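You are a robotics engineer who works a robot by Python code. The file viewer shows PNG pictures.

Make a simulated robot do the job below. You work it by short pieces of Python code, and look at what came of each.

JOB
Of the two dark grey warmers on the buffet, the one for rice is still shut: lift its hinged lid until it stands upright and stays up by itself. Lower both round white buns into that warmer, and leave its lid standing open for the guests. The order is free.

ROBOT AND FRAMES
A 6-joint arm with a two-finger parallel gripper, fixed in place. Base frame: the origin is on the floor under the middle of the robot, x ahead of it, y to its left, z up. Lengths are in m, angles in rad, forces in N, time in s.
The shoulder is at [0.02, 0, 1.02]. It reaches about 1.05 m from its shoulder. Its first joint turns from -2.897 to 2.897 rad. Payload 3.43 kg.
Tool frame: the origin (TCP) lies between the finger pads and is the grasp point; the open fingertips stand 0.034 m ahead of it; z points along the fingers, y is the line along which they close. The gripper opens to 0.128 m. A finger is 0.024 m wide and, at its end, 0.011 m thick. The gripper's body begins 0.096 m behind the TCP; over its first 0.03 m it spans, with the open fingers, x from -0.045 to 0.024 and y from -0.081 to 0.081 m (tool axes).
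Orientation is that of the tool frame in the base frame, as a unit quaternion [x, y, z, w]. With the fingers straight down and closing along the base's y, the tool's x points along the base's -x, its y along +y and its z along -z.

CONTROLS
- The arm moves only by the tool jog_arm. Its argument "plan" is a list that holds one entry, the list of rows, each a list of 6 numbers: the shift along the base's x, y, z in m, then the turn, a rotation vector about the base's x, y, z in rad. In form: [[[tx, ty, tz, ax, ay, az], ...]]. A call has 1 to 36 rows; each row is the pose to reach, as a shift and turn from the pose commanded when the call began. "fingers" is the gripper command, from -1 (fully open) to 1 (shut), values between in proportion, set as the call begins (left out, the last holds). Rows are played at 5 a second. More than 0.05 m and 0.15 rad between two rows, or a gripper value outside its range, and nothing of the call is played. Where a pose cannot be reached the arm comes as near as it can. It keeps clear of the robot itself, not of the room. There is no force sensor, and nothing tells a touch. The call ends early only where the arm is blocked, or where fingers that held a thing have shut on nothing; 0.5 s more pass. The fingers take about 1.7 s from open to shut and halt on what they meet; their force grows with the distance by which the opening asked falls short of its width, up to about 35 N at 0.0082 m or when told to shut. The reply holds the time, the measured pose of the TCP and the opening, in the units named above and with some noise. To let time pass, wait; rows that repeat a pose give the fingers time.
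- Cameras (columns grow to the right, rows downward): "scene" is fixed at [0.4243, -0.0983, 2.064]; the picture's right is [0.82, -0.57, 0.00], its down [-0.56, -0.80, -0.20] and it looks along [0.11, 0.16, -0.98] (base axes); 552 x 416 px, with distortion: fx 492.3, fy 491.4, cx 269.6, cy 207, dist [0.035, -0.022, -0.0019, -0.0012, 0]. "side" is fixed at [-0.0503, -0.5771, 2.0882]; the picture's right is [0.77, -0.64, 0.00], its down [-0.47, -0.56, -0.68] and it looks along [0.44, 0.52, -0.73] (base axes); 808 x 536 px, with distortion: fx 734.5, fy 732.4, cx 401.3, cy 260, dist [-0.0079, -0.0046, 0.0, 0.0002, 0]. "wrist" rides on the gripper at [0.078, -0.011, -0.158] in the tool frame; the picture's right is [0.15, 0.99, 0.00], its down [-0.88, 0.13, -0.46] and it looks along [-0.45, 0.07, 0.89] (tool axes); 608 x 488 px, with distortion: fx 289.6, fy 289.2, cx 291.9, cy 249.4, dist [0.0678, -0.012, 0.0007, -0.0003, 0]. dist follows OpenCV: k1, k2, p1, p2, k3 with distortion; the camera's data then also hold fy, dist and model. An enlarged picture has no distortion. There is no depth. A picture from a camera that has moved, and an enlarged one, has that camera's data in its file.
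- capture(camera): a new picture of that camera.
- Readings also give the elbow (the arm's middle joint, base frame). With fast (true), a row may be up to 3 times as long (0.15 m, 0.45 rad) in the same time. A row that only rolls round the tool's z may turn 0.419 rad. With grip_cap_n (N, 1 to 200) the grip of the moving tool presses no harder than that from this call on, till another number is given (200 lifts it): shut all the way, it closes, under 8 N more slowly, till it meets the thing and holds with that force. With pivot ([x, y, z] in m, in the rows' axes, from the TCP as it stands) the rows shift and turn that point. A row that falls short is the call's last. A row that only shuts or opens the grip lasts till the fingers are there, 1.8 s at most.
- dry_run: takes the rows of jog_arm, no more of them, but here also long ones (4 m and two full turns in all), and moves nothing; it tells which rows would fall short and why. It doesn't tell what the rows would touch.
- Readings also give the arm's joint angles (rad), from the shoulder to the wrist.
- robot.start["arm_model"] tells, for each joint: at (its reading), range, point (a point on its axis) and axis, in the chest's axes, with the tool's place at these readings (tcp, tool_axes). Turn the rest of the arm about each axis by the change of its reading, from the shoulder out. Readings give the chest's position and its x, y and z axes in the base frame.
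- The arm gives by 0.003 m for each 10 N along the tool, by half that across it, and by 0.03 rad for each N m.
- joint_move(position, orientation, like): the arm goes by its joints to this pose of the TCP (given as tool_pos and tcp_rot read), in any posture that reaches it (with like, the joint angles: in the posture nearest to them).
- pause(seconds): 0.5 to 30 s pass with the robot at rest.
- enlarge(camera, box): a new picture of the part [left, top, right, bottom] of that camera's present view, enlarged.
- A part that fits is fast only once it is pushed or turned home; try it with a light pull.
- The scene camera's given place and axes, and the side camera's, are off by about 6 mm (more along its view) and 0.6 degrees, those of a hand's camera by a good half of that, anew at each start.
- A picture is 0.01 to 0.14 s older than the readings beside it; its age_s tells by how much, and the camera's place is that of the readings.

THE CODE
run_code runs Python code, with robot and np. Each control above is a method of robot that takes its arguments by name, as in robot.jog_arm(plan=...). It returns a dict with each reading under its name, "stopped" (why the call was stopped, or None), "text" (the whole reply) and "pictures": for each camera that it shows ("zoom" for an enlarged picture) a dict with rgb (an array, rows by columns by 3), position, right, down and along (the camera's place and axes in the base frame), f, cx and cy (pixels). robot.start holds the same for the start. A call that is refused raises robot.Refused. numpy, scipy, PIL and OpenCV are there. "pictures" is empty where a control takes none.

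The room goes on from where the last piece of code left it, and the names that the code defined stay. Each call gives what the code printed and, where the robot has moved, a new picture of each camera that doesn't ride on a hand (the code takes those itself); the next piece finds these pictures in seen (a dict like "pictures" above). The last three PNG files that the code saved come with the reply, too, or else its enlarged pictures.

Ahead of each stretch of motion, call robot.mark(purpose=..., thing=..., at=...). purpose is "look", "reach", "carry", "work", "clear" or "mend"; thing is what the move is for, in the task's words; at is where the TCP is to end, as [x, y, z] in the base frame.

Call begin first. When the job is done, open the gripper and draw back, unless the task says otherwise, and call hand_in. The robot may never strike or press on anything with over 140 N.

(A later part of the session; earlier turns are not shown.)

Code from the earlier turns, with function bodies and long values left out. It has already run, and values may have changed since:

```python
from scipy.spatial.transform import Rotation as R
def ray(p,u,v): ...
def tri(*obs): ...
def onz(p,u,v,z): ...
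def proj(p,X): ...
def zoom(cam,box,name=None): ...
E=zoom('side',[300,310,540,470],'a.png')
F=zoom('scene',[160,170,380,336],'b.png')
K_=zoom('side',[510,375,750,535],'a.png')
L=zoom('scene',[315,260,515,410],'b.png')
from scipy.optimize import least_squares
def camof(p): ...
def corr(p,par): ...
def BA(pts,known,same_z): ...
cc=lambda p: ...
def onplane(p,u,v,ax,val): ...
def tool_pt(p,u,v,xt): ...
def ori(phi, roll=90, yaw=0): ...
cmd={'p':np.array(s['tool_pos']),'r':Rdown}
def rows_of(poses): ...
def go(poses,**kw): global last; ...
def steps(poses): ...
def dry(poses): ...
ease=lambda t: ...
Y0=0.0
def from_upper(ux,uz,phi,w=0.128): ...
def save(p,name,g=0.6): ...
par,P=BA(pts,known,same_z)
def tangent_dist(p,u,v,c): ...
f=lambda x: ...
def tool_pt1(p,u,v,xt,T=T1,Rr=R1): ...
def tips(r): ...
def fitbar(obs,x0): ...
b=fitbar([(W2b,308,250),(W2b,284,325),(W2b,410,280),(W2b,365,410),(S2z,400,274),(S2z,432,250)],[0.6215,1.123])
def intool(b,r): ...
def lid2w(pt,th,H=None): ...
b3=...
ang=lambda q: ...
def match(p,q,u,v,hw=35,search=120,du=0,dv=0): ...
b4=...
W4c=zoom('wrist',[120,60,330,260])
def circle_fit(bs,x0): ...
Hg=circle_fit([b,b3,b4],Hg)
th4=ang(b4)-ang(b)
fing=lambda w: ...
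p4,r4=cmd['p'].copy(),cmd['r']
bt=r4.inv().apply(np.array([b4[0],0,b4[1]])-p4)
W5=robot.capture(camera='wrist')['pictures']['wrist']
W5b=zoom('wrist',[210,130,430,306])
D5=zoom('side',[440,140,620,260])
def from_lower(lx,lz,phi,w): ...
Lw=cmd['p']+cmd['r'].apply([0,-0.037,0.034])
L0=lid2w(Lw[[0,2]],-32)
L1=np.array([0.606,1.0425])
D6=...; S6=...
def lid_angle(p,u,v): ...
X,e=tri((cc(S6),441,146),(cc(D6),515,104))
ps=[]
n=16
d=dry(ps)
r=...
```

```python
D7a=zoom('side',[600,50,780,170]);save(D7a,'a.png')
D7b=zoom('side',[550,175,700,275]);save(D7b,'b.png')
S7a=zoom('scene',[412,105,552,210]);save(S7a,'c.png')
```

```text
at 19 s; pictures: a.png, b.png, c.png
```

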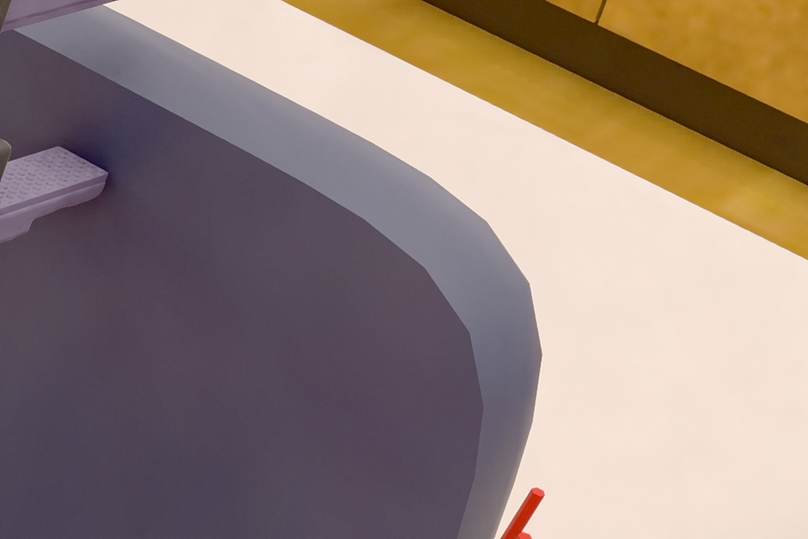

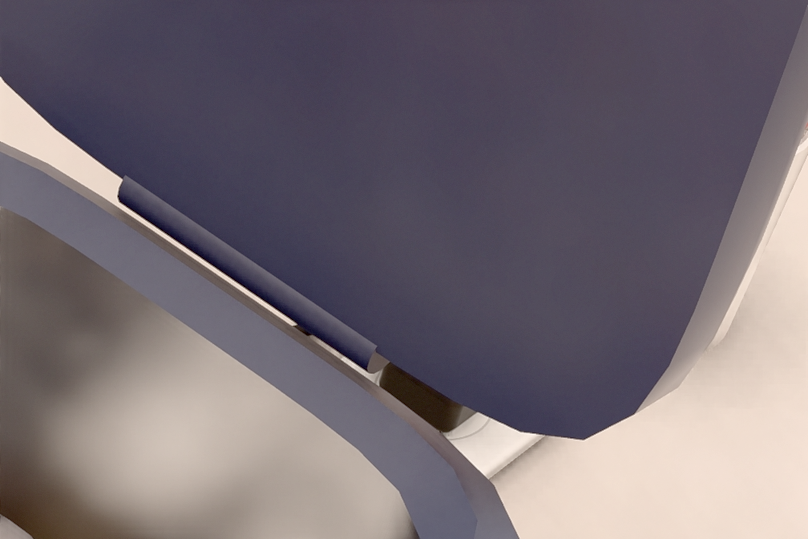

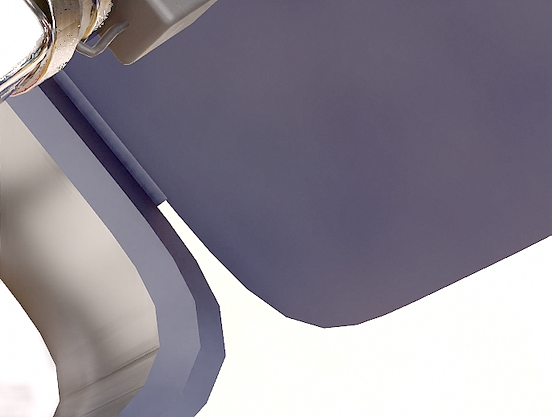

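```python
print('hinge end',tri((cc(D7b),378,358),(cc(S7a),163,204)))
print('low corner',tri((cc(D7b),585,439),(cc(S7a),325,327)),tri((cc(D7b),523,432),(cc(S7a),287,317)),tri((cc(D7b),636,413),(cc(S7a),358,324)))
lo=onplane(D7b,585,439,1,-0.1633);hi=onplane(D7a,470,333,1,-0.1633)
print(lo,hi,np.linalg.norm(hi-lo),np.degrees(np.arctan2(hi[2]-lo[2],lo[0]-hi[0])))
print(onplane(D7b,378,358,1,-0.077))
```

```text
hinge end (array([ 0.9256, -0.0783,  1.0532]), [0.001003694706489404, 0.001003694706489404])
low corner (array([ 0.9256, -0.1709,  1.0891]), [0.008870667208101722, 0.008870667208101804]) (array([ 0.9126, -0.1553,  1.0889]), [0.009520581871272882, 0.009520581871272936]) (array([ 0.9348, -0.1793,  1.1021]), [0.0072505448209209756, 0.0072505448209207795])
[ 0.9247 -0.1633  1.0802] [ 0.9131 -0.1633  1.3907] 0.31072456286819183 87.8648910733423
[ 0.9301 -0.077   1.0495]
at 19 s; pictures: none, as the robot has not moved
```

```python
Hg=np.array([0.931,1.048])
def push(dth,phi0,phi1,n):
    Lw=(cmd['p']+cmd['r'].apply([0,-0.037,0.034]))[[0,2]]
    ps=[from_lower(*lid2w(Lw,dth*ease(i/n)),phi0+(phi1-phi0)*ease(i/n),0.074) for i in range(1,n+1)]
    d=dry(ps)
    if 'every row' in d['text']:
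        r=go(ps);tips(r);return r
r=push(3,12,10,4)
D8a=zoom('side',[600,50,780,170]);save(D8a,'a.png')
D8b=zoom('side',[550,175,700,275]);save(D8b,'b.png')
```

```text
every row is in reach
time: 19.8
tool_pos: [0.9049, -0.0004, 1.4239]
tcp_rot: [0.542, 0.542, 0.454, 0.454]
grip_width: 0.0741
joint angles: [0.002, 0.613, 0.0, 0.686, 0.007, 0.45, 1.566]
elbow: [0.283, -0.0, 1.3233]
joints allow a turn about the tool's z of: [1.396, -4.538]
chest position: [0.0002, 0.0007, 1.0172]
chest axes: [[1.0, 0.0, -0.0004], [0.0, 1.0, 0.0], [0.0004, 0.0, 1.0]]
err [-0.0009 -0.0004 -0.0001] [0.     0.0017 0.    ]
upper tip [ 0.9449 -0.0004  1.4544] lower tip [ 0.9319 -0.0004  1.3815]
at 20 s; pictures: scene, side, a.png, b.png
```

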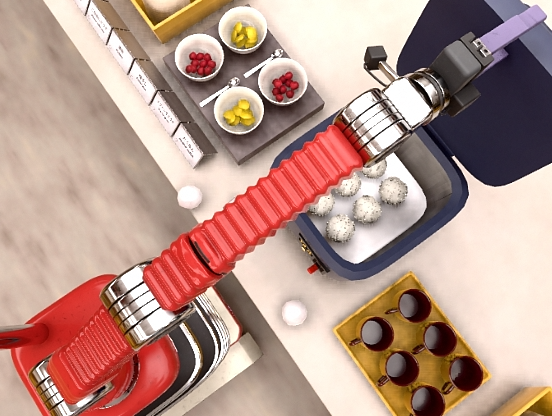

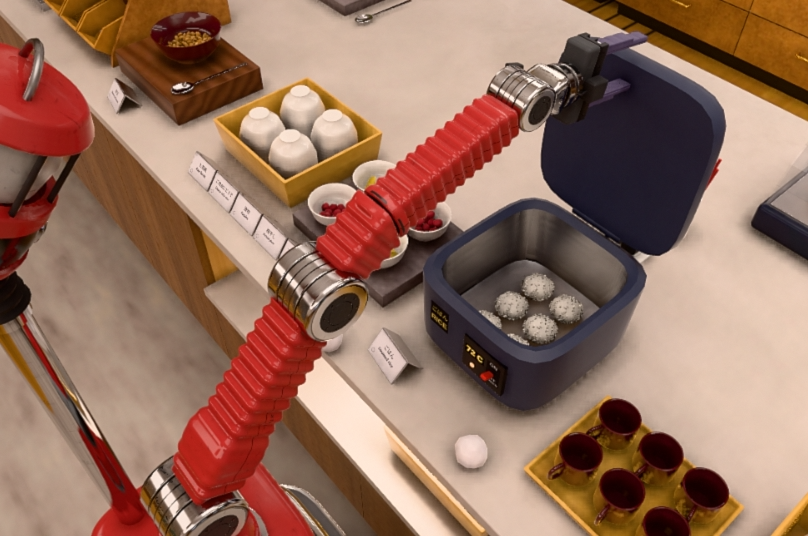

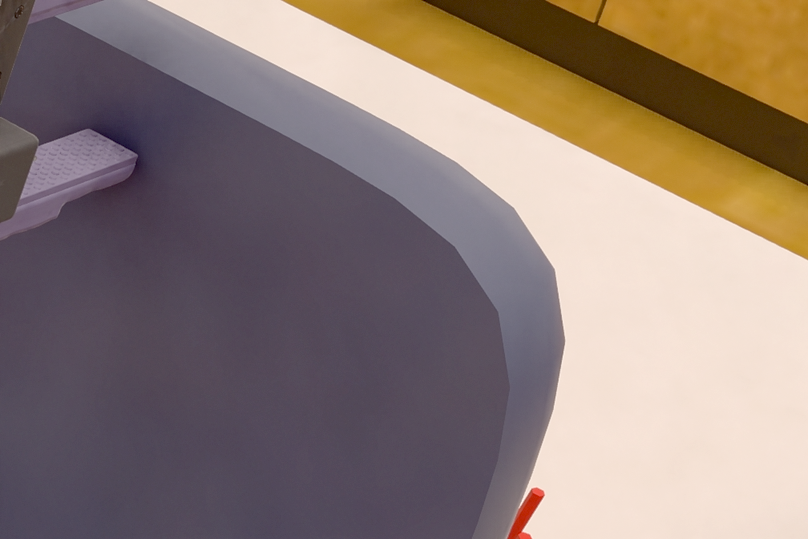

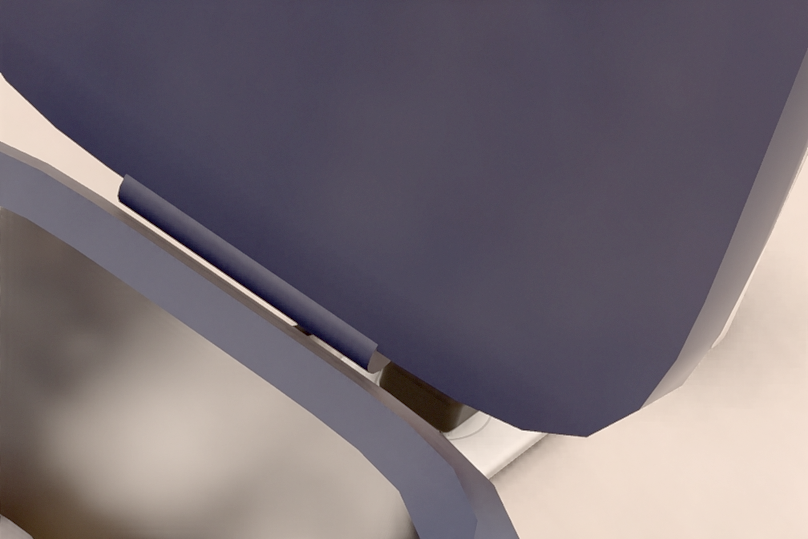

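```python
lo=onplane(D8b,588,437,1,-0.1633);hi=onplane(D8a,498,312,1,-0.1633)
print(lo,hi,np.degrees(np.arctan2(hi[2]-lo[2],lo[0]-hi[0])))
r=push(3,10,8,4);st9=dict(r)
D9a=zoom('side',[600,50,780,170]);save(D9a,'a.png')
D9=zoom('side',[415,190,685,370]);save(D9,'b.png')
S9=zoom('scene',[285,140,485,290]);save(S9,'c.png',1.0)
```

```text
[ 0.9265 -0.1633  1.08  ] [ 0.9293 -0.1633  1.392 ] 90.5153343056933
every row is in reach
time: 21.6
tool_pos: [0.9218, -0.0008, 1.4218]
tcp_rot: [0.534, 0.534, 0.463, 0.464]
grip_width: 0.0741
joint angles: [0.002, 0.674, 0.0, 0.604, 0.002, 0.436, 1.569]
elbow: [0.2997, -0.0022, 1.3081]
joints allow a turn about the tool's z of: [1.396, -4.538]
chest position: [0.0003, 0.0007, 1.0172]
chest axes: [[1.0, 0.0, -0.0005], [0.0, 1.0, 0.0], [0.0005, 0.0, 1.0]]
err [-0.     -0.0008 -0.0007] [-0.0011  0.0015 -0.0009]
upper tip [ 0.9607 -0.0008  1.4537] lower tip [ 0.9503 -0.0009  1.3803]
at 22 s; pictures: scene, side, a.png, b.png, c.png
```

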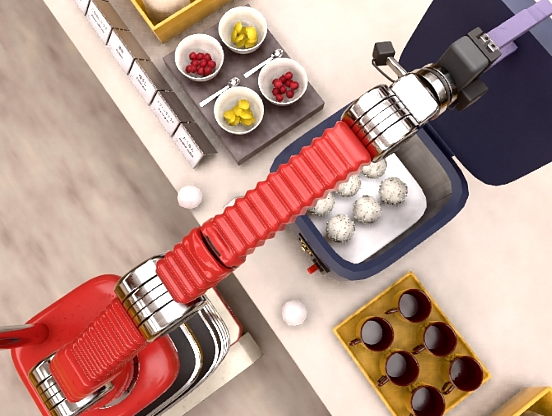

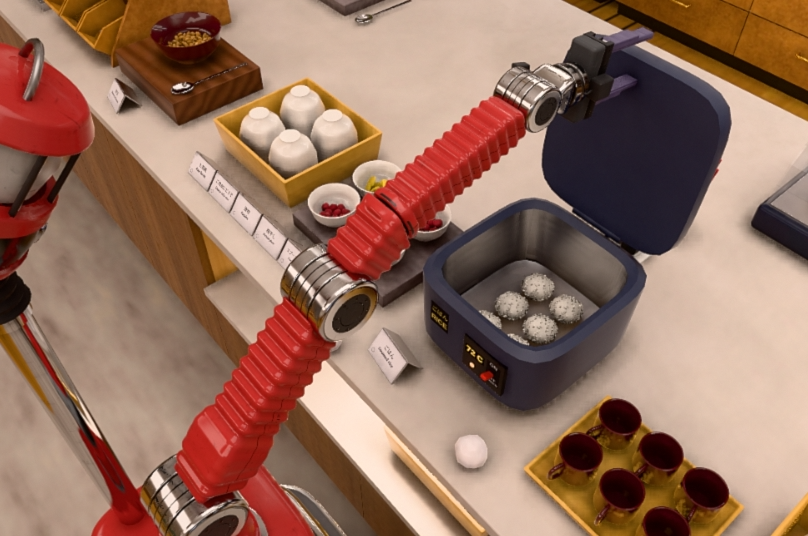

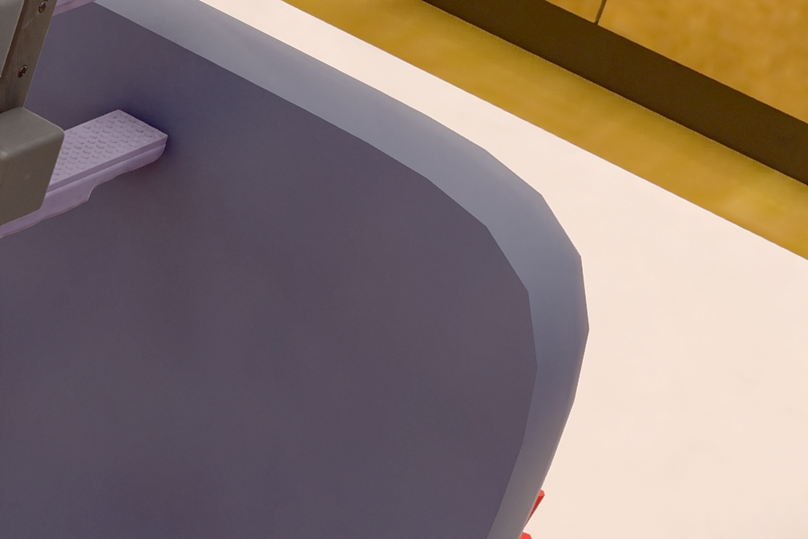

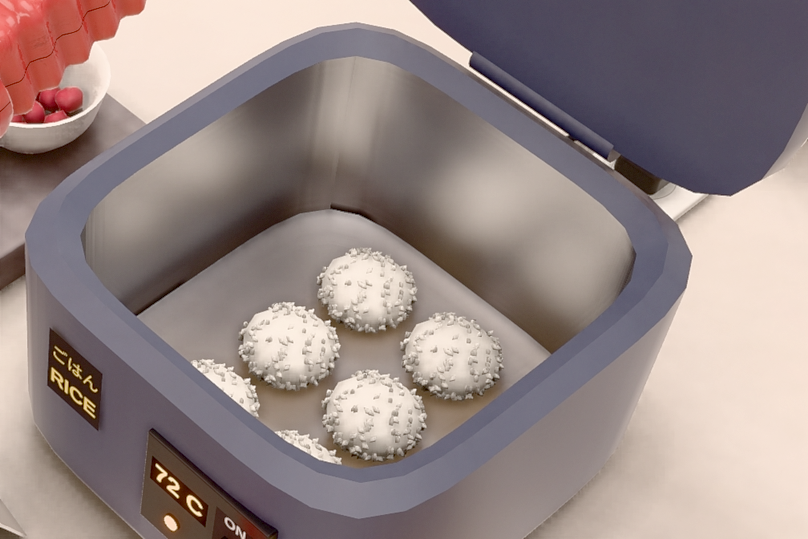

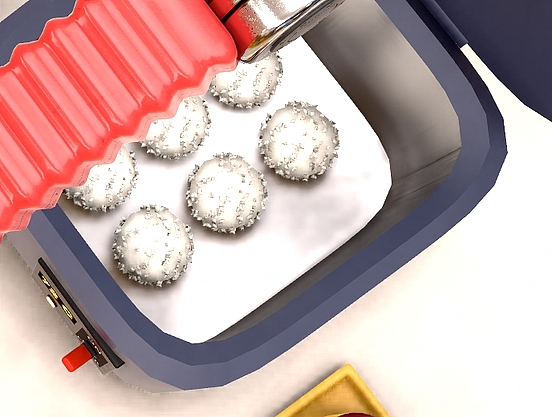

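```python
print('lid corner',onplane(D9a,528,292,1,-0.1633))
print('ball back R',tri((cc(D9),452,356),(cc(S9),299,141),(cc(W5),214,174)))
print('ball mid R',tri((cc(D9),374,415),(cc(S9),227,193),(cc(W5),169,176)))
print('ball front R',tri((cc(S9),153,245),(cc(W5),113,179)))
print('ball back L',tri((cc(D9),367,290),(cc(W5),214,125)))
print('ball mid L',tri((cc(D9),290,346),(cc(W5),166,122)))
print('ball dia',101/D9['f']*1.5, 80/S9['f']*1.18)
for z in [0.87,0.88,0.89,0.90,0.91]:
    print(z,'floor back: side',onplane(D9,480,296,2,z),'scene',onplane(S9,340,85,2,z),'wrist',onplane(W4c,383,180,2,z))
    print('   left: side',onplane(D9,210,263,2,z),'wrist',onplane(W5,165,47,2,z),' right: scene',onplane(S9,300,273,2,z),'wrist',onplane(W5,150,231,2,z))
print('inner rim corner',tri((cc(D9),361,482),(cc(S9),193,343)))
for z in [1.047]:
    print(np.array([onplane(D9,u,v,2,z) for u,v in [(81,236),(120,181),(210,122),(300,66),(355,56),(420,80),(520,145),(610,211),(635,256),(590,325),(500,396),(410,468),(361,482),(280,437),(190,362),(105,288)]]))
```

```text
lid corner [ 0.9477 -0.1633  1.3919]
ball back R (array([ 0.8273, -0.0589,  0.9046]), [0.0011458617484041511, 0.000855116070754116, 0.0013763705341992964])
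ball mid R (array([ 0.7481, -0.0588,  0.9024]), [0.00016592152294826387, 0.00039964731957897785, 0.0005111584795184588])
ball front R (array([ 0.6683, -0.0582,  0.904 ]), [0.00027266486860632574, 0.0002726648686065279])
ball back L (array([0.8287, 0.0212, 0.9014]), [0.0005109401451044339, 0.0005109401451045154])
ball mid L (array([0.7479, 0.02  , 0.9024]), [0.0003602360370467433, 0.00036023603704633876])
ball dia 0.06919387988125143 0.06915750915750915
0.87 floor back: side [ 0.91   -0.0203  0.87  ] scene [ 0.9013 -0.0372  0.87  ] wrist [0.9179 0.0078 0.87  ]
   left: side [0.7821 0.1297 0.87  ] wrist [0.769  0.1129 0.87  ]  right: scene [ 0.7666 -0.1512  0.87  ] wrist [ 0.7253 -0.164   0.87  ]
0.88 floor back: side [ 0.9021 -0.0249  0.88  ] scene [ 0.8972 -0.0377  0.88  ] wrist [0.9065 0.0096 0.88  ]
   left: side [0.7753 0.1239 0.88  ] wrist [0.7639 0.1122 0.88  ]  right: scene [ 0.7637 -0.1508  0.88  ] wrist [ 0.7211 -0.159   0.88  ]
0.89 floor back: side [ 0.8942 -0.0294  0.89  ] scene [ 0.8932 -0.0383  0.89  ] wrist [0.8951 0.0114 0.89  ]
   left: side [0.7684 0.1181 0.89  ] wrist [0.7588 0.1114 0.89  ]  right: scene [ 0.7608 -0.1504  0.89  ] wrist [ 0.7168 -0.154   0.89  ]
0.9 floor back: side [ 0.8863 -0.034   0.9   ] scene [ 0.8892 -0.0388  0.9   ] wrist [0.8837 0.0131 0.9   ]
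   left: side [0.7616 0.1123 0.9   ] wrist [0.7537 0.1107 0.9   ]  right: scene [ 0.7579 -0.1499  0.9   ] wrist [ 0.7126 -0.149   0.9   ]
0.91 floor back: side [ 0.8784 -0.0385  0.91  ] scene [ 0.8852 -0.0393  0.91  ] wrist [0.8722 0.0149 0.91  ]
   left: side [0.7548 0.1065 0.91  ] wrist [0.7486 0.11   0.91  ]  right: scene [ 0.7551 -0.1495  0.91  ] wrist [ 0.7084 -0.144   0.91  ]
inner rim corner (array([ 0.6235, -0.1401,  1.0235]), [0.0003485932262200312, 0.00034859322622001246])
[[ 0.6143  0.097   1.047 ]
 [ 0.6664  0.1165  1.047 ]
 [ 0.7498  0.1176  1.047 ]
 [ 0.8355  0.1166  1.047 ]
 [ 0.8718  0.0991  1.047 ]
 [ 0.888   0.054   1.047 ]
 [ 0.8918 -0.0307  1.047 ]
 [ 0.8898 -0.1072  1.047 ]
 [ 0.8709 -0.142   1.047 ]
 [ 0.804  -0.1599  1.047 ]
 [ 0.719  -0.1605  1.047 ]
 [ 0.638  -0.1615  1.047 ]
 [ 0.6089 -0.1499  1.047 ]
 [ 0.5964 -0.097   1.047 ]
 [ 0.5954 -0.0221  1.047 ]
 [ 0.5962  0.0548  1.047 ]]
at 22 s; pictures: none, as the robot has not moved
```

```python
from scipy.interpolate import CubicSpline,PchipInterpolator
def ori2(phi,tilt=0,yaw=0,roll=90):
    # tilt>0: the body leans toward +y
    return R.from_euler('x',-tilt,degrees=True)*ori(phi,roll,yaw)
cur={'a':np.array([8.,0,0])}
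def path(wps,v=0.04,wv=0.12,ramp=3):
    # wps: (xyz,(phi,tilt,yaw)); smooth path from the commanded pose
    X=np.array([np.r_[cmd['p'],cur['a']]]+[np.r_[p,a] for p,a in wps],float)
    u=np.r_[0,np.cumsum(np.linalg.norm(np.diff(X[:,:3],axis=0),axis=1))]
    sp=PchipInterpolator(u,X);uu=np.linspace(0,u[-1],400);Y=sp(uu)
    dp=np.linalg.norm(np.diff(Y[:,:3],axis=0),axis=1)/v
    da=np.radians(np.linalg.norm(np.diff(Y[:,3:],axis=0),axis=1))/wv
    c=np.r_[0,np.cumsum(np.maximum(dp,da))]
    n=2
    while True:
        wts=np.array([min(1,(i+0.5)/ramp,(n-i-0.5)/ramp) for i in range(n)])
        if wts.sum()>=c[-1]: break
        n+=1
    Z=sp(np.interp(np.cumsum(wts)/wts.sum()*c[-1],c,uu))
    return [(z[:3],ori2(*z[3:])) for z in Z],Z[-1,3:]
def move(wps,v=0.04,wv=0.12,ramp=3,**kw):
    ps,a=path(wps,v,wv,ramp);print(len(ps),steps(ps))
    d=dry(ps)
    if 'every row' not in d['text']: raise RuntimeError('short')
    r=go(ps,**kw)
    if r['stopped'] is not None: raise RuntimeError('stopped')
    cur['a']=a
    return r
robot.mark(purpose='clear',thing='lid of the rice warmer',at=[0.87,0.0,1.42])
r=move([([0.87,0,1.42],(11,0,0))],v=0.02,ramp=2,fingers=fing(0.09))
D10a=zoom('side',[600,50,780,170]);save(D10a,'a.png')
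print(match(D9a,D10a,528,292,40))
```

```text
5 (np.float64(0.01729523309464252), 0.017453292519943233)
every row is in reach
time: 23.1
tool_pos: [0.8701, 0.0014, 1.4196]
tcp_rot: [0.546, 0.544, 0.452, 0.449]
grip_width: 0.0901
joint angles: [0.0, 0.468, 0.0, 0.92, -0.002, 0.372, 1.574]
elbow: [0.2348, 0.0012, 1.3574]
joints allow a turn about the tool's z of: [1.396, -4.538]
chest position: [0.0003, 0.0007, 1.0172]
chest axes: [[1.0, 0.0, -0.0004], [0.0, 1.0, 0.0], [0.0004, 0.0, 1.0]]
err [ 0.0001  0.0014 -0.0004] [ 0.0051 -0.0027  0.0005]
(np.float32(528.0167), np.float32(291.97473), 0.9993893504142761)
at 23 s; pictures: scene, side, a.png
```

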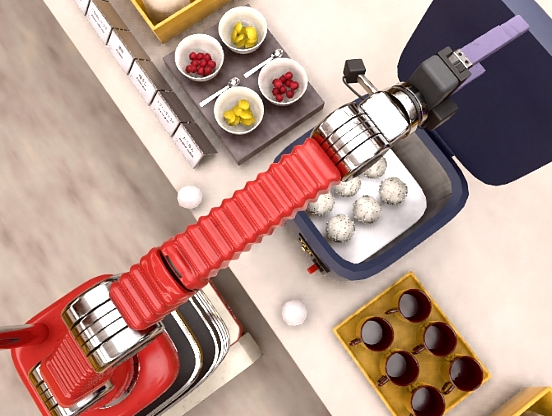

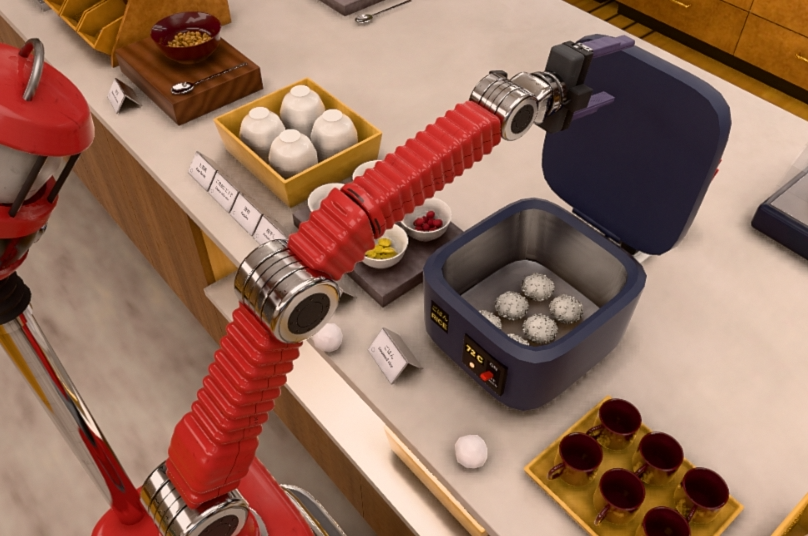

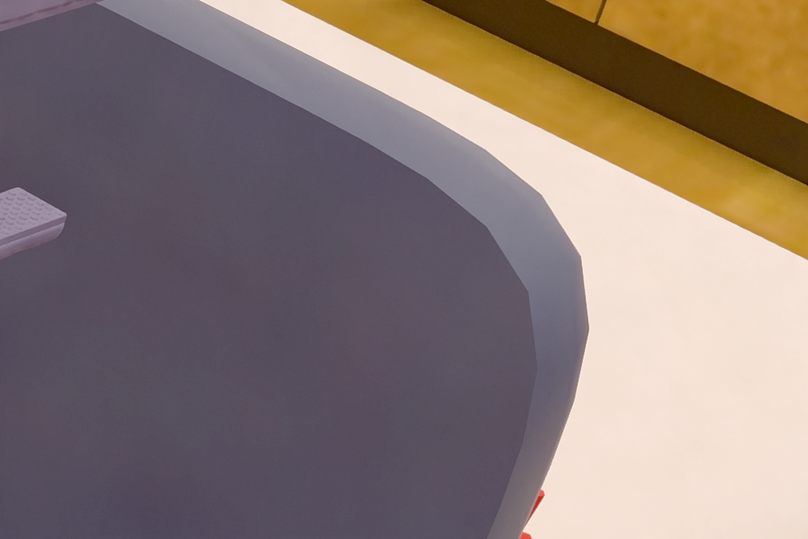

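```python
aR=(90,8,0);rR=ori2(*aR)
gR=P['bunR']-rR.apply([0,0,0.021])
preR=gR-rR.apply([0,0,0.065])
robot.mark(purpose='reach',thing='round white bun (right)',at=[float(x) for x in gR])
r=move([([0.68,-0.05,1.33],(45,2,0)),([0.52,-0.12,1.17],(78,6,0)),([0.47,-0.138,1.03],(89,8,0)),(preR,aR)],v=0.045)
st11=dict(r)
W11=robot.capture(camera='wrist')['pictures']['wrist'];save(W11,'a.png',1)
c=proj(cc(W11),P['bunR'])[0];print(c)
W11z=zoom('wrist',[int(c[0]-75),int(c[1]-60),int(c[0]+75),int(c[1]+60)],'b.png')
print(proj(cc(W11z),P['bunR']))
```

```text
19 (np.float64(0.042861853308923246), 0.11431470777845396)
every row is in reach
time: 27.1
tool_pos: [0.4657, -0.1436, 0.9578]
tcp_rot: [0.706, 0.705, -0.049, 0.051]
grip_width: 0.0901
joint angles: [0.239, 0.168, 0.0, 2.016, -0.171, 0.929, 1.436]
elbow: [0.1249, -0.0242, 1.4069]
joints allow a turn about the tool's z of: [1.571, -4.363]
chest position: [0.0001, 0.0007, 1.0172]
chest axes: [[1.0, 0.0, -0.0003], [0.0, 1.0, 0.0], [0.0003, 0.0, 1.0]]
err [0.     0.0007 0.0003] [-0.0019 -0.0029 -0.0012]
[293.5487 202.3934]
[[306.015  243.2264]]
at 27 s; pictures: scene, side, a.png, b.png
```

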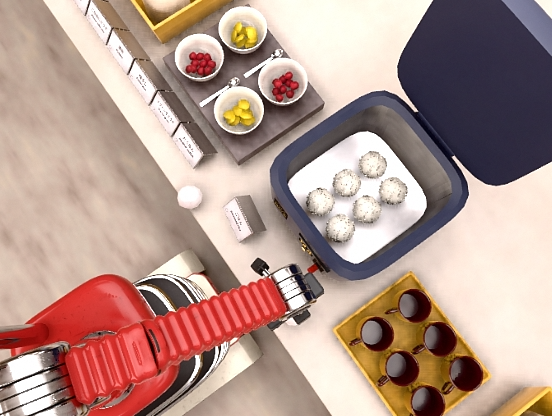

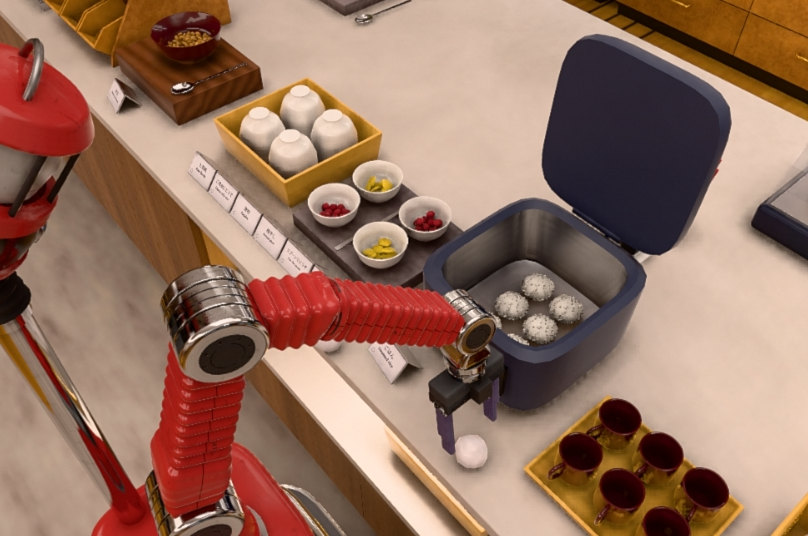

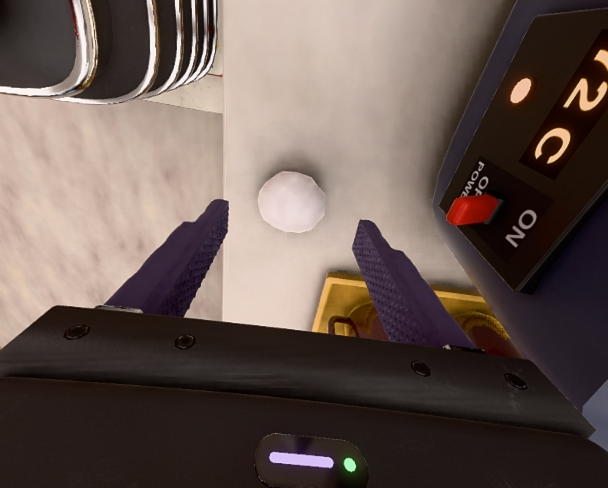

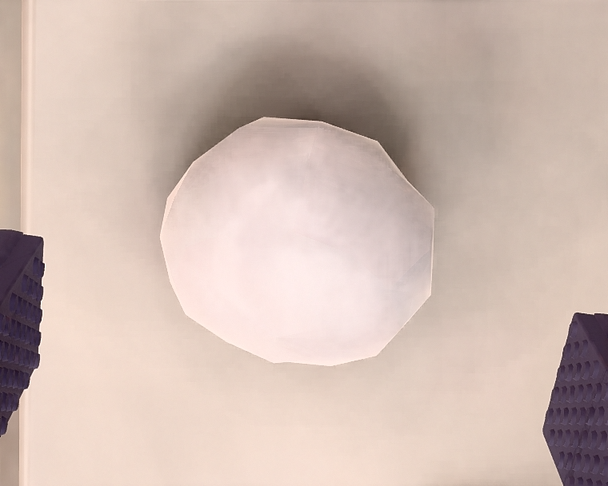

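```python
bR,e=tri((cc(W11z),299,241),(cc(E),576,476),(cc(F),337,359));print(bR,e)
print('tray corner',tri((cc(W11),329,272),(cc(K_),48,313),(cc(L),48,193)))
S11=zoom('scene',[262,110,472,280]);save(S11,'c.png',1)
gR=bR-rR.apply([0,0,0.021])
r=move([(gR,aR)],v=0.025,ramp=2)
r=go([(cmd['p'],cmd['r'])],fingers=1,grip_cap_n=10);tips(r)
W12=robot.capture(camera='wrist')['pictures']['wrist'];save(W12,'a.png',1)
D12=zoom('side',[400,380,550,480],'b.png')
```

```text
[ 0.4652 -0.1563  0.8723] [0.0010917474713065037, 0.0003760600871653563, 0.000757377961292536]
tray corner (array([ 0.5174, -0.2383,  0.8613]), [0.0017732391383244784, 0.0017037590048777443, 0.0012683834260513803])
5 (np.float64(0.021668225302304122), 0.0)
every row is in reach
time: 28.6
tool_pos: [0.465, -0.152, 0.8946]
tcp_rot: [0.706, 0.704, -0.048, 0.052]
grip_width: 0.0901
joint angles: [0.258, 0.262, 0.0, 2.075, -0.195, 0.773, 1.454]
elbow: [0.1566, -0.0355, 1.3948]
joints allow a turn about the tool's z of: [1.571, -4.363]
chest position: [0.0001, 0.0007, 1.0172]
chest axes: [[1.0, 0.0, -0.0003], [0.0, 1.0, 0.0], [0.0003, 0.0, 1.0]]
err [-0.0002  0.0014  0.0015] [-0.002  -0.0058 -0.0024]
time: 31.7
tool_pos: [0.4652, -0.1521, 0.8946]
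tcp_rot: [0.706, 0.704, -0.05, 0.052]
grip_width: 0.0538
joint angles: [0.257, 0.264, 0.0, 2.072, -0.195, 0.777, 1.456]
elbow: [0.1574, -0.0343, 1.3969]
joints allow a turn about the tool's z of: [1.571, -4.363]
chest position: [0.0001, 0.0007, 1.0172]
chest axes: [[1.0, 0.0, -0.0003], [0.0, 1.0, 0.0], [0.0003, 0.0, 1.0]]
err [0.     0.0013 0.0015] [-0.0048 -0.003  -0.0026]
upper tip [ 0.4922 -0.1571  0.861 ] lower tip [ 0.4384 -0.1569  0.8609]
at 32 s; pictures: scene, side, c.png, a.png, b.png
```

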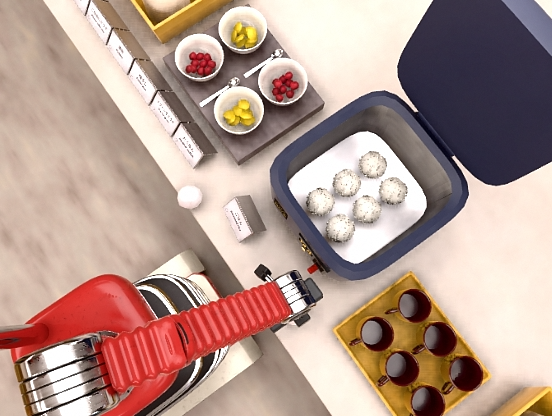

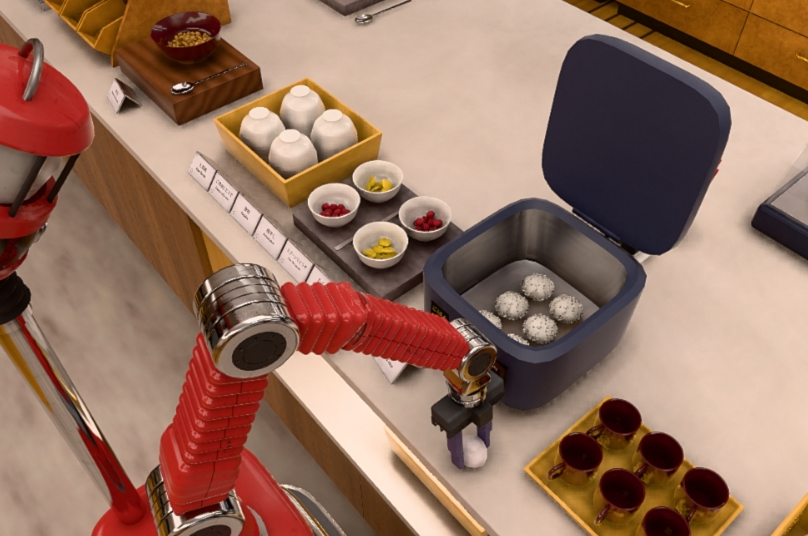

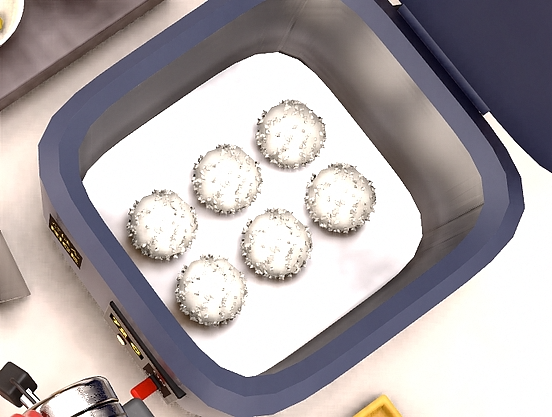

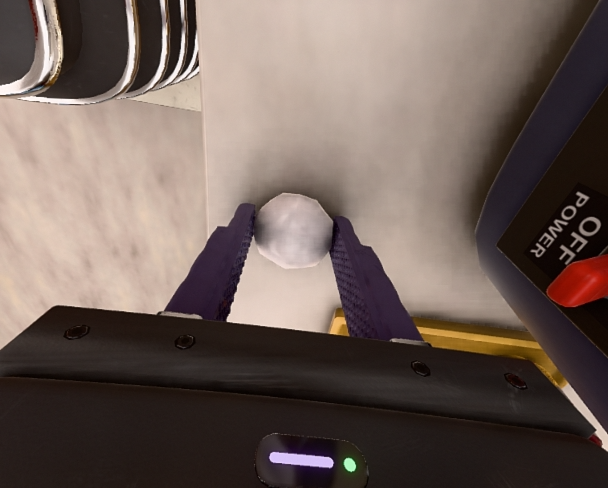

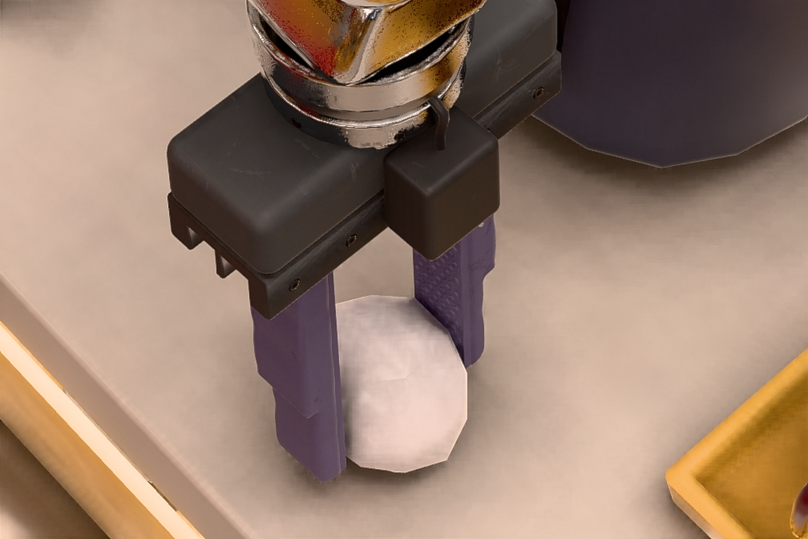

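```python
st12=dict(r)
print(np.array([onplane(S11,u,v,2,0.897) for u,v in [(180,104),(240,66),(279,52),(310,65),(360,126),(410,197),(423,233),(400,268),(340,315),(285,355)]]))
print(np.array([onplane(S11,u,v,2,0.903) for u,v in [(162,224),(227,178),(291,133),(211,290),(276,244),(340,198)]]))
placeR=np.array([0.708,-0.113,0.897+0.0225])-rR.apply([0,0,0.021])
aboveR=placeR+np.array([0,0.004,0.06])
robot.mark(purpose='carry',thing='round white bun (right)',at=[float(x) for x in placeR])
r=move([([0.467,-0.15,1.02],aR),([0.51,-0.14,1.11],aR),([0.59,-0.125,1.135],aR),([0.67,-0.11,1.115],aR),([0.705,-0.104,1.05],aR),(aboveR,aR)],v=0.04)
st13=dict(r)
W13=robot.capture(camera='wrist')['pictures']['wrist'];save(W13,'a.png',0.8)
D13=zoom('side',[440,220,650,360]);save(D13,'b.png')
```

```text
[[ 0.7572  0.111   0.897 ]
 [ 0.8306  0.1083  0.897 ]
 [ 0.8719  0.0975  0.897 ]
 [ 0.8892  0.0685  0.897 ]
 [ 0.8911 -0.011   0.897 ]
 [ 0.8866 -0.0969  0.897 ]
 [ 0.8744 -0.1327  0.897 ]
 [ 0.8341 -0.147   0.897 ]
 [ 0.7576 -0.1497  0.897 ]
 [ 0.6903 -0.1498  0.897 ]]
[[ 0.6683  0.0217  0.903 ]
 [ 0.7483  0.0222  0.903 ]
 [ 0.828   0.0224  0.903 ]
 [ 0.6685 -0.0582  0.903 ]
 [ 0.7476 -0.0584  0.903 ]
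 [ 0.8272 -0.058   0.903 ]]
17 (np.float64(0.03758919416985214), 0.0)
every row is in reach
time: 35.5
tool_pos: [0.708, -0.1045, 1.0002]
tcp_rot: [0.706, 0.705, -0.049, 0.047]
grip_width: 0.0472
joint angles: [0.103, 0.712, 0.0, 1.066, -0.141, 1.353, 1.499]
elbow: [0.3083, -0.0279, 1.2966]
joints allow a turn about the tool's z of: [1.396, -4.363]
chest position: [0.0004, 0.0007, 1.0172]
chest axes: [[1.0, 0.0, -0.0005], [0.0, 1.0, 0.0], [0.0005, 0.0, 1.0]]
err [ 0.      0.0016 -0.0001] [ 0.0038  0.0027 -0.0016]
at 36 s; pictures: scene, side, a.png, b.png
```

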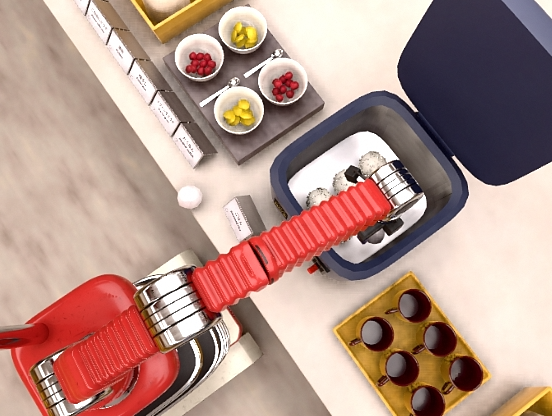

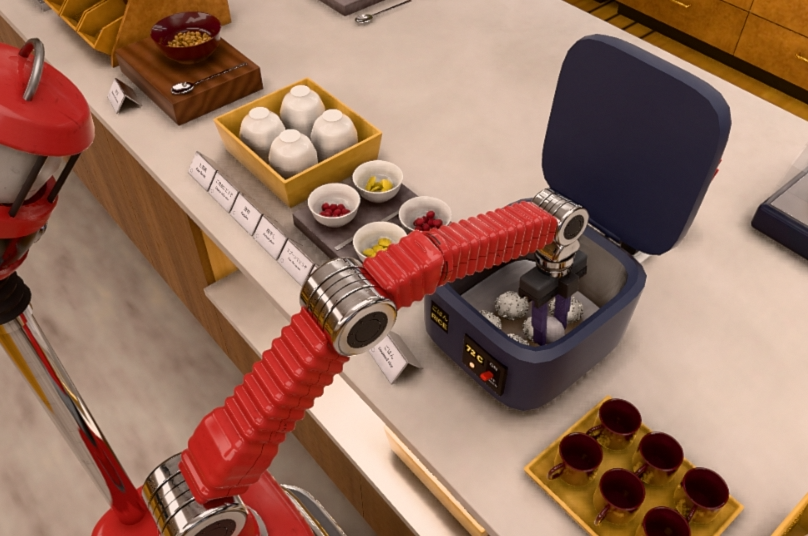

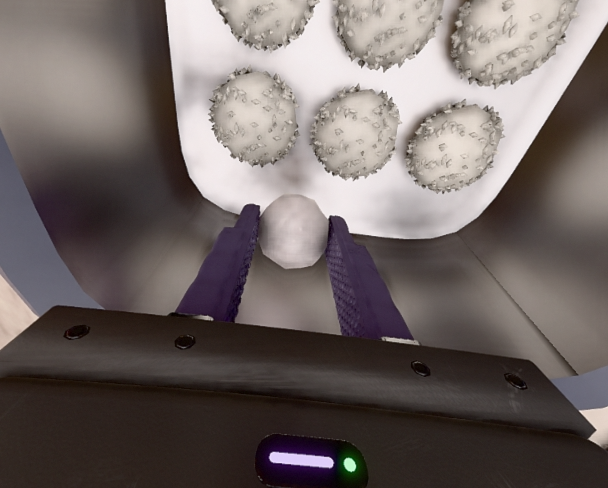

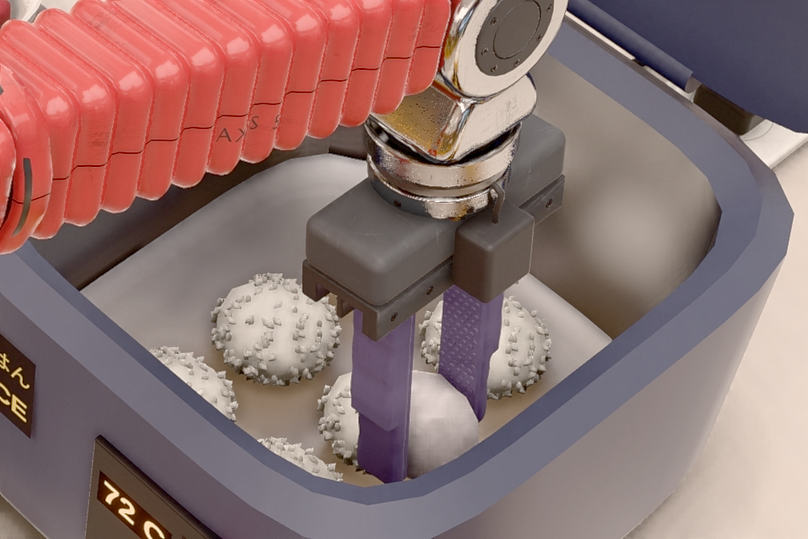

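```python
W13z=zoom('wrist',[230,180,360,284]);save(W13z,'a.png',1.3)
D13z=zoom('side',[505,295,595,355]);save(D13z,'b.png',1.0)
for z in [0.885,0.89,0.895,0.90,0.905]:
    print(z,'right edge',onplane(W13,360,235,2,z),onplane(S11,340,315,2,z),'back',onplane(W13,560,92,2,z),onplane(S11,360,126,2,z),'front',onplane(W13,170,50,2,z))
print(tri((cc(W13),457,232),(cc(S11),423,233)))
```

```text
0.885 right edge [ 0.7833 -0.1569  0.885 ] [ 0.761  -0.1502  0.885 ] back [ 0.8923 -0.0124  0.885 ] [ 0.8959 -0.01    0.885 ] front [ 0.6031 -0.0261  0.885 ]
0.89 right edge [ 0.7816 -0.154   0.89  ] [ 0.7596 -0.15    0.89  ] back [ 0.8885 -0.0123  0.89  ] [ 0.8939 -0.0104  0.89  ] front [ 0.6049 -0.0257  0.89  ]
0.895 right edge [ 0.7799 -0.1511  0.895 ] [ 0.7582 -0.1498  0.895 ] back [ 0.8847 -0.0122  0.895 ] [ 0.8919 -0.0108  0.895 ] front [ 0.6067 -0.0253  0.895 ]
0.9 right edge [ 0.7782 -0.1482  0.9   ] [ 0.7568 -0.1496  0.9   ] back [ 0.881  -0.0121  0.9   ] [ 0.8899 -0.0112  0.9   ] front [ 0.6085 -0.025   0.9   ]
0.905 right edge [ 0.7765 -0.1453  0.905 ] [ 0.7553 -0.1493  0.905 ] back [ 0.8772 -0.012   0.905 ] [ 0.8879 -0.0116  0.905 ] front [ 0.6103 -0.0246  0.905 ]
(array([ 0.8745, -0.1339,  0.8921]), [0.002031973631281826, 0.002031973631281928])
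at 36 s; pictures: a.png, b.png
```

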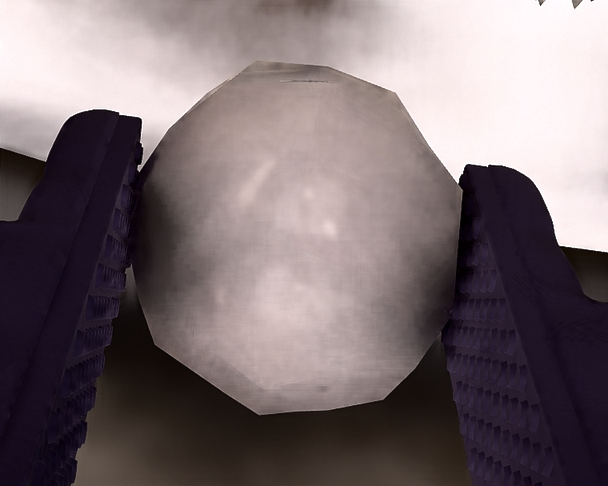

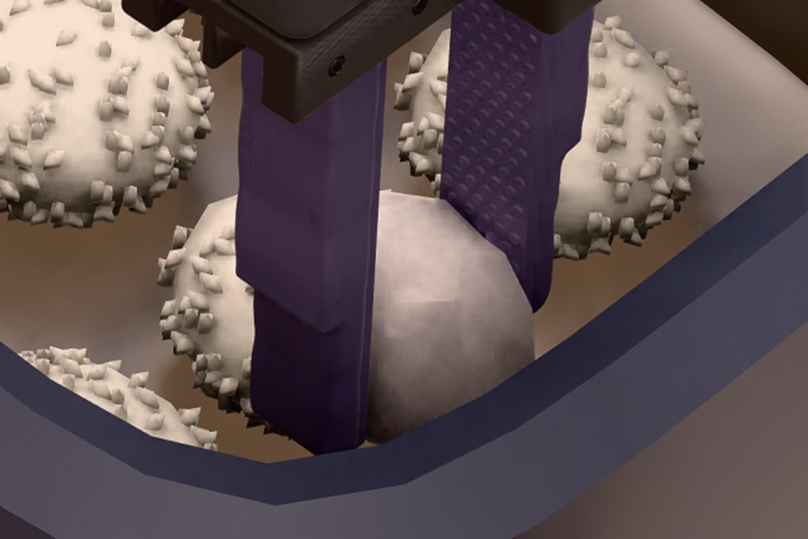

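```python
Xb,e=tri((cc(W13z),297,238),(cc(D13z),410,320));print(Xb,e,R.from_quat(st13['tcp_rot']).inv().apply(Xb-st13['tool_pos']))
placeR=np.array([0.708,-0.1115,0.942])
r=move([(placeR,aR)],v=0.02,ramp=2);tips(r);st14=dict(r)
W14z=zoom('wrist',[200,130,400,290]);save(W14z,'a.png',1.0)
W14y=zoom('wrist',[230,180,360,284]);save(W14y,'b.png',1.3)
```

```text
[ 0.7082 -0.1074  0.9782] [0.0007885074424859272, 0.0007885074424861175] [0.0001 0.0003 0.0222]
5 (np.float64(0.019515763952561244), 0.0)
every row is in reach
time: 37.0
tool_pos: [0.7071, -0.1123, 0.9418]
tcp_rot: [0.706, 0.705, -0.049, 0.047]
grip_width: 0.0472
joint angles: [0.112, 0.745, 0.0, 1.157, -0.147, 1.229, 1.51]
elbow: [0.3185, -0.0337, 1.2838]
joints allow a turn about the tool's z of: [1.396, -4.363]
chest position: [0.0003, 0.0007, 1.0172]
chest axes: [[1.0, 0.0, -0.0005], [0.0, 1.0, 0.0], [0.0005, 0.0, 1.0]]
err [-0.0009 -0.0008 -0.0002] [ 0.0038  0.0027 -0.0016]
upper tip [ 0.7306 -0.1169  0.908 ] lower tip [ 0.6834 -0.1169  0.9082]
at 37 s; pictures: scene, side, a.png, b.png
```

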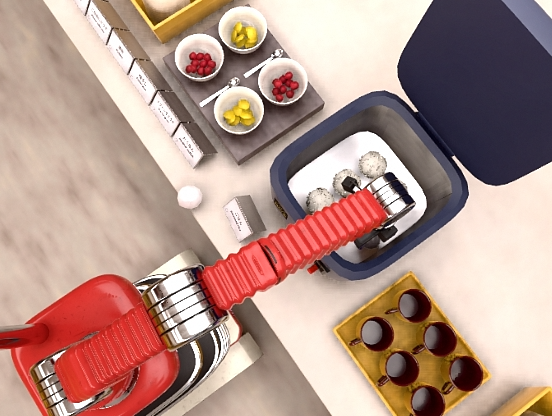

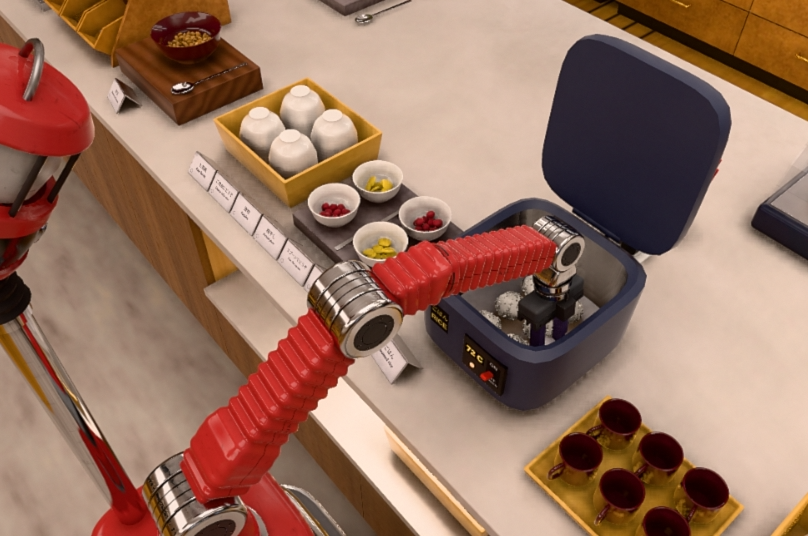

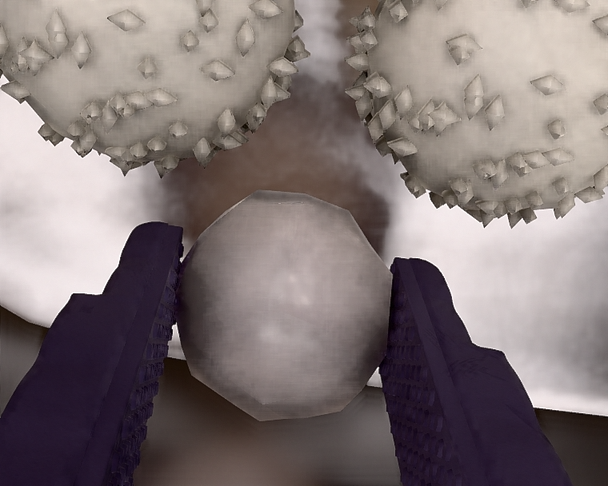

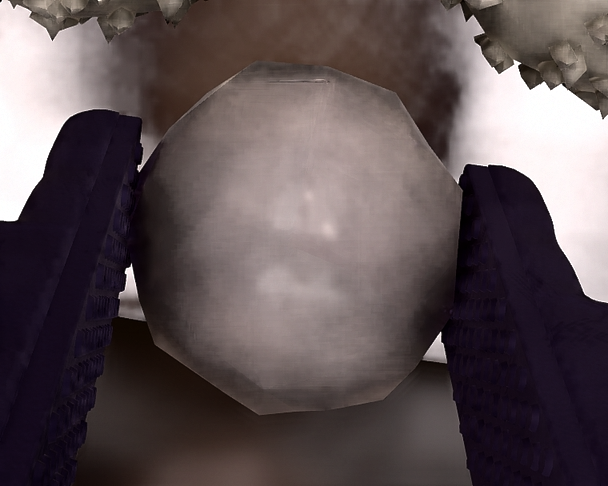

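```python
W14=robot.capture(camera='wrist')['pictures']['wrist'];save(W14,'a.png',1)
for z in [0.88,0.885,0.89,0.895,0.90]:
    print(z,onplane(W14z,560,409,2,z),onplane(W14z,172,357,2,z),onplane(W13,360,235,2,z),onplane(S11,340,315,2,z),onplane(S11,285,355,2,z))
```

```text
0.88 [ 0.7958 -0.1606  0.88  ] [ 0.6816 -0.1606  0.88  ] [ 0.7849 -0.1598  0.88  ] [ 0.7625 -0.1504  0.88  ] [ 0.6942 -0.1505  0.88  ]
0.885 [ 0.7934 -0.157   0.885 ] [ 0.682  -0.1571  0.885 ] [ 0.7833 -0.1569  0.885 ] [ 0.761  -0.1502  0.885 ] [ 0.693  -0.1503  0.885 ]
0.89 [ 0.791  -0.1535  0.89  ] [ 0.6824 -0.1535  0.89  ] [ 0.7816 -0.154   0.89  ] [ 0.7596 -0.15    0.89  ] [ 0.6919 -0.1501  0.89  ]
0.895 [ 0.7886 -0.1499  0.895 ] [ 0.6827 -0.1499  0.895 ] [ 0.7799 -0.1511  0.895 ] [ 0.7582 -0.1498  0.895 ] [ 0.6908 -0.1499  0.895 ]
0.9 [ 0.7862 -0.1464  0.9   ] [ 0.6831 -0.1464  0.9   ] [ 0.7782 -0.1482  0.9   ] [ 0.7568 -0.1496  0.9   ] [ 0.6896 -0.1496  0.9   ]
at 37 s; pictures: a.png
```

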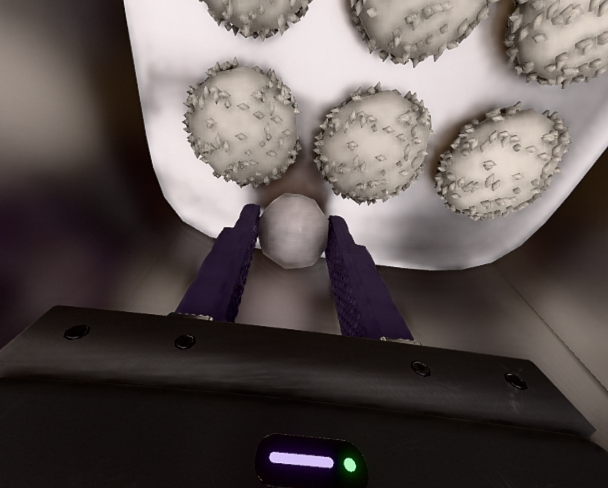

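```python
pl=placeR-[0,0,0.004]
r=go([(pl,rR)])
robot.mark(purpose='clear',thing='round white bun (right)',at=[0.70,-0.095,1.08])
r=go([(pl,rR)],fingers=fing(0.082))
W15=robot.capture(camera='wrist')['pictures']['wrist'];save(W15,'a.png',1)
W15z=zoom('wrist',[200,130,400,290]);save(W15z,'b.png',1.0)
```

```text
time: 37.7
tool_pos: [0.7089, -0.1115, 0.9383]
tcp_rot: [0.706, 0.705, -0.049, 0.047]
grip_width: 0.0472
joint angles: [0.112, 0.75, 0.0, 1.159, -0.147, 1.223, 1.511]
elbow: [0.3186, -0.0331, 1.2825]
joints allow a turn about the tool's z of: [1.396, -4.363]
chest position: [0.0003, 0.0007, 1.0172]
chest axes: [[1.0, 0.0, -0.0005], [0.0, 1.0, 0.0], [0.0005, 0.0, 1.0]]
err [0.0009 0.     0.0003] [ 0.0038  0.0027 -0.0016]
time: 38.8
tool_pos: [0.7094, -0.1114, 0.9381]
tcp_rot: [0.706, 0.705, -0.049, 0.047]
grip_width: 0.082
joint angles: [0.112, 0.75, 0.0, 1.155, -0.147, 1.223, 1.511]
elbow: [0.3186, -0.0331, 1.2825]
joints allow a turn about the tool's z of: [1.396, -4.363]
chest position: [0.0003, 0.0007, 1.0172]
chest axes: [[1.0, 0.0, -0.0005], [0.0, 1.0, 0.0], [0.0005, 0.0, 1.0]]
err [0.0014 0.0001 0.0001] [ 0.0038  0.0027 -0.0016]
at 39 s; pictures: scene, side, a.png, b.png
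```

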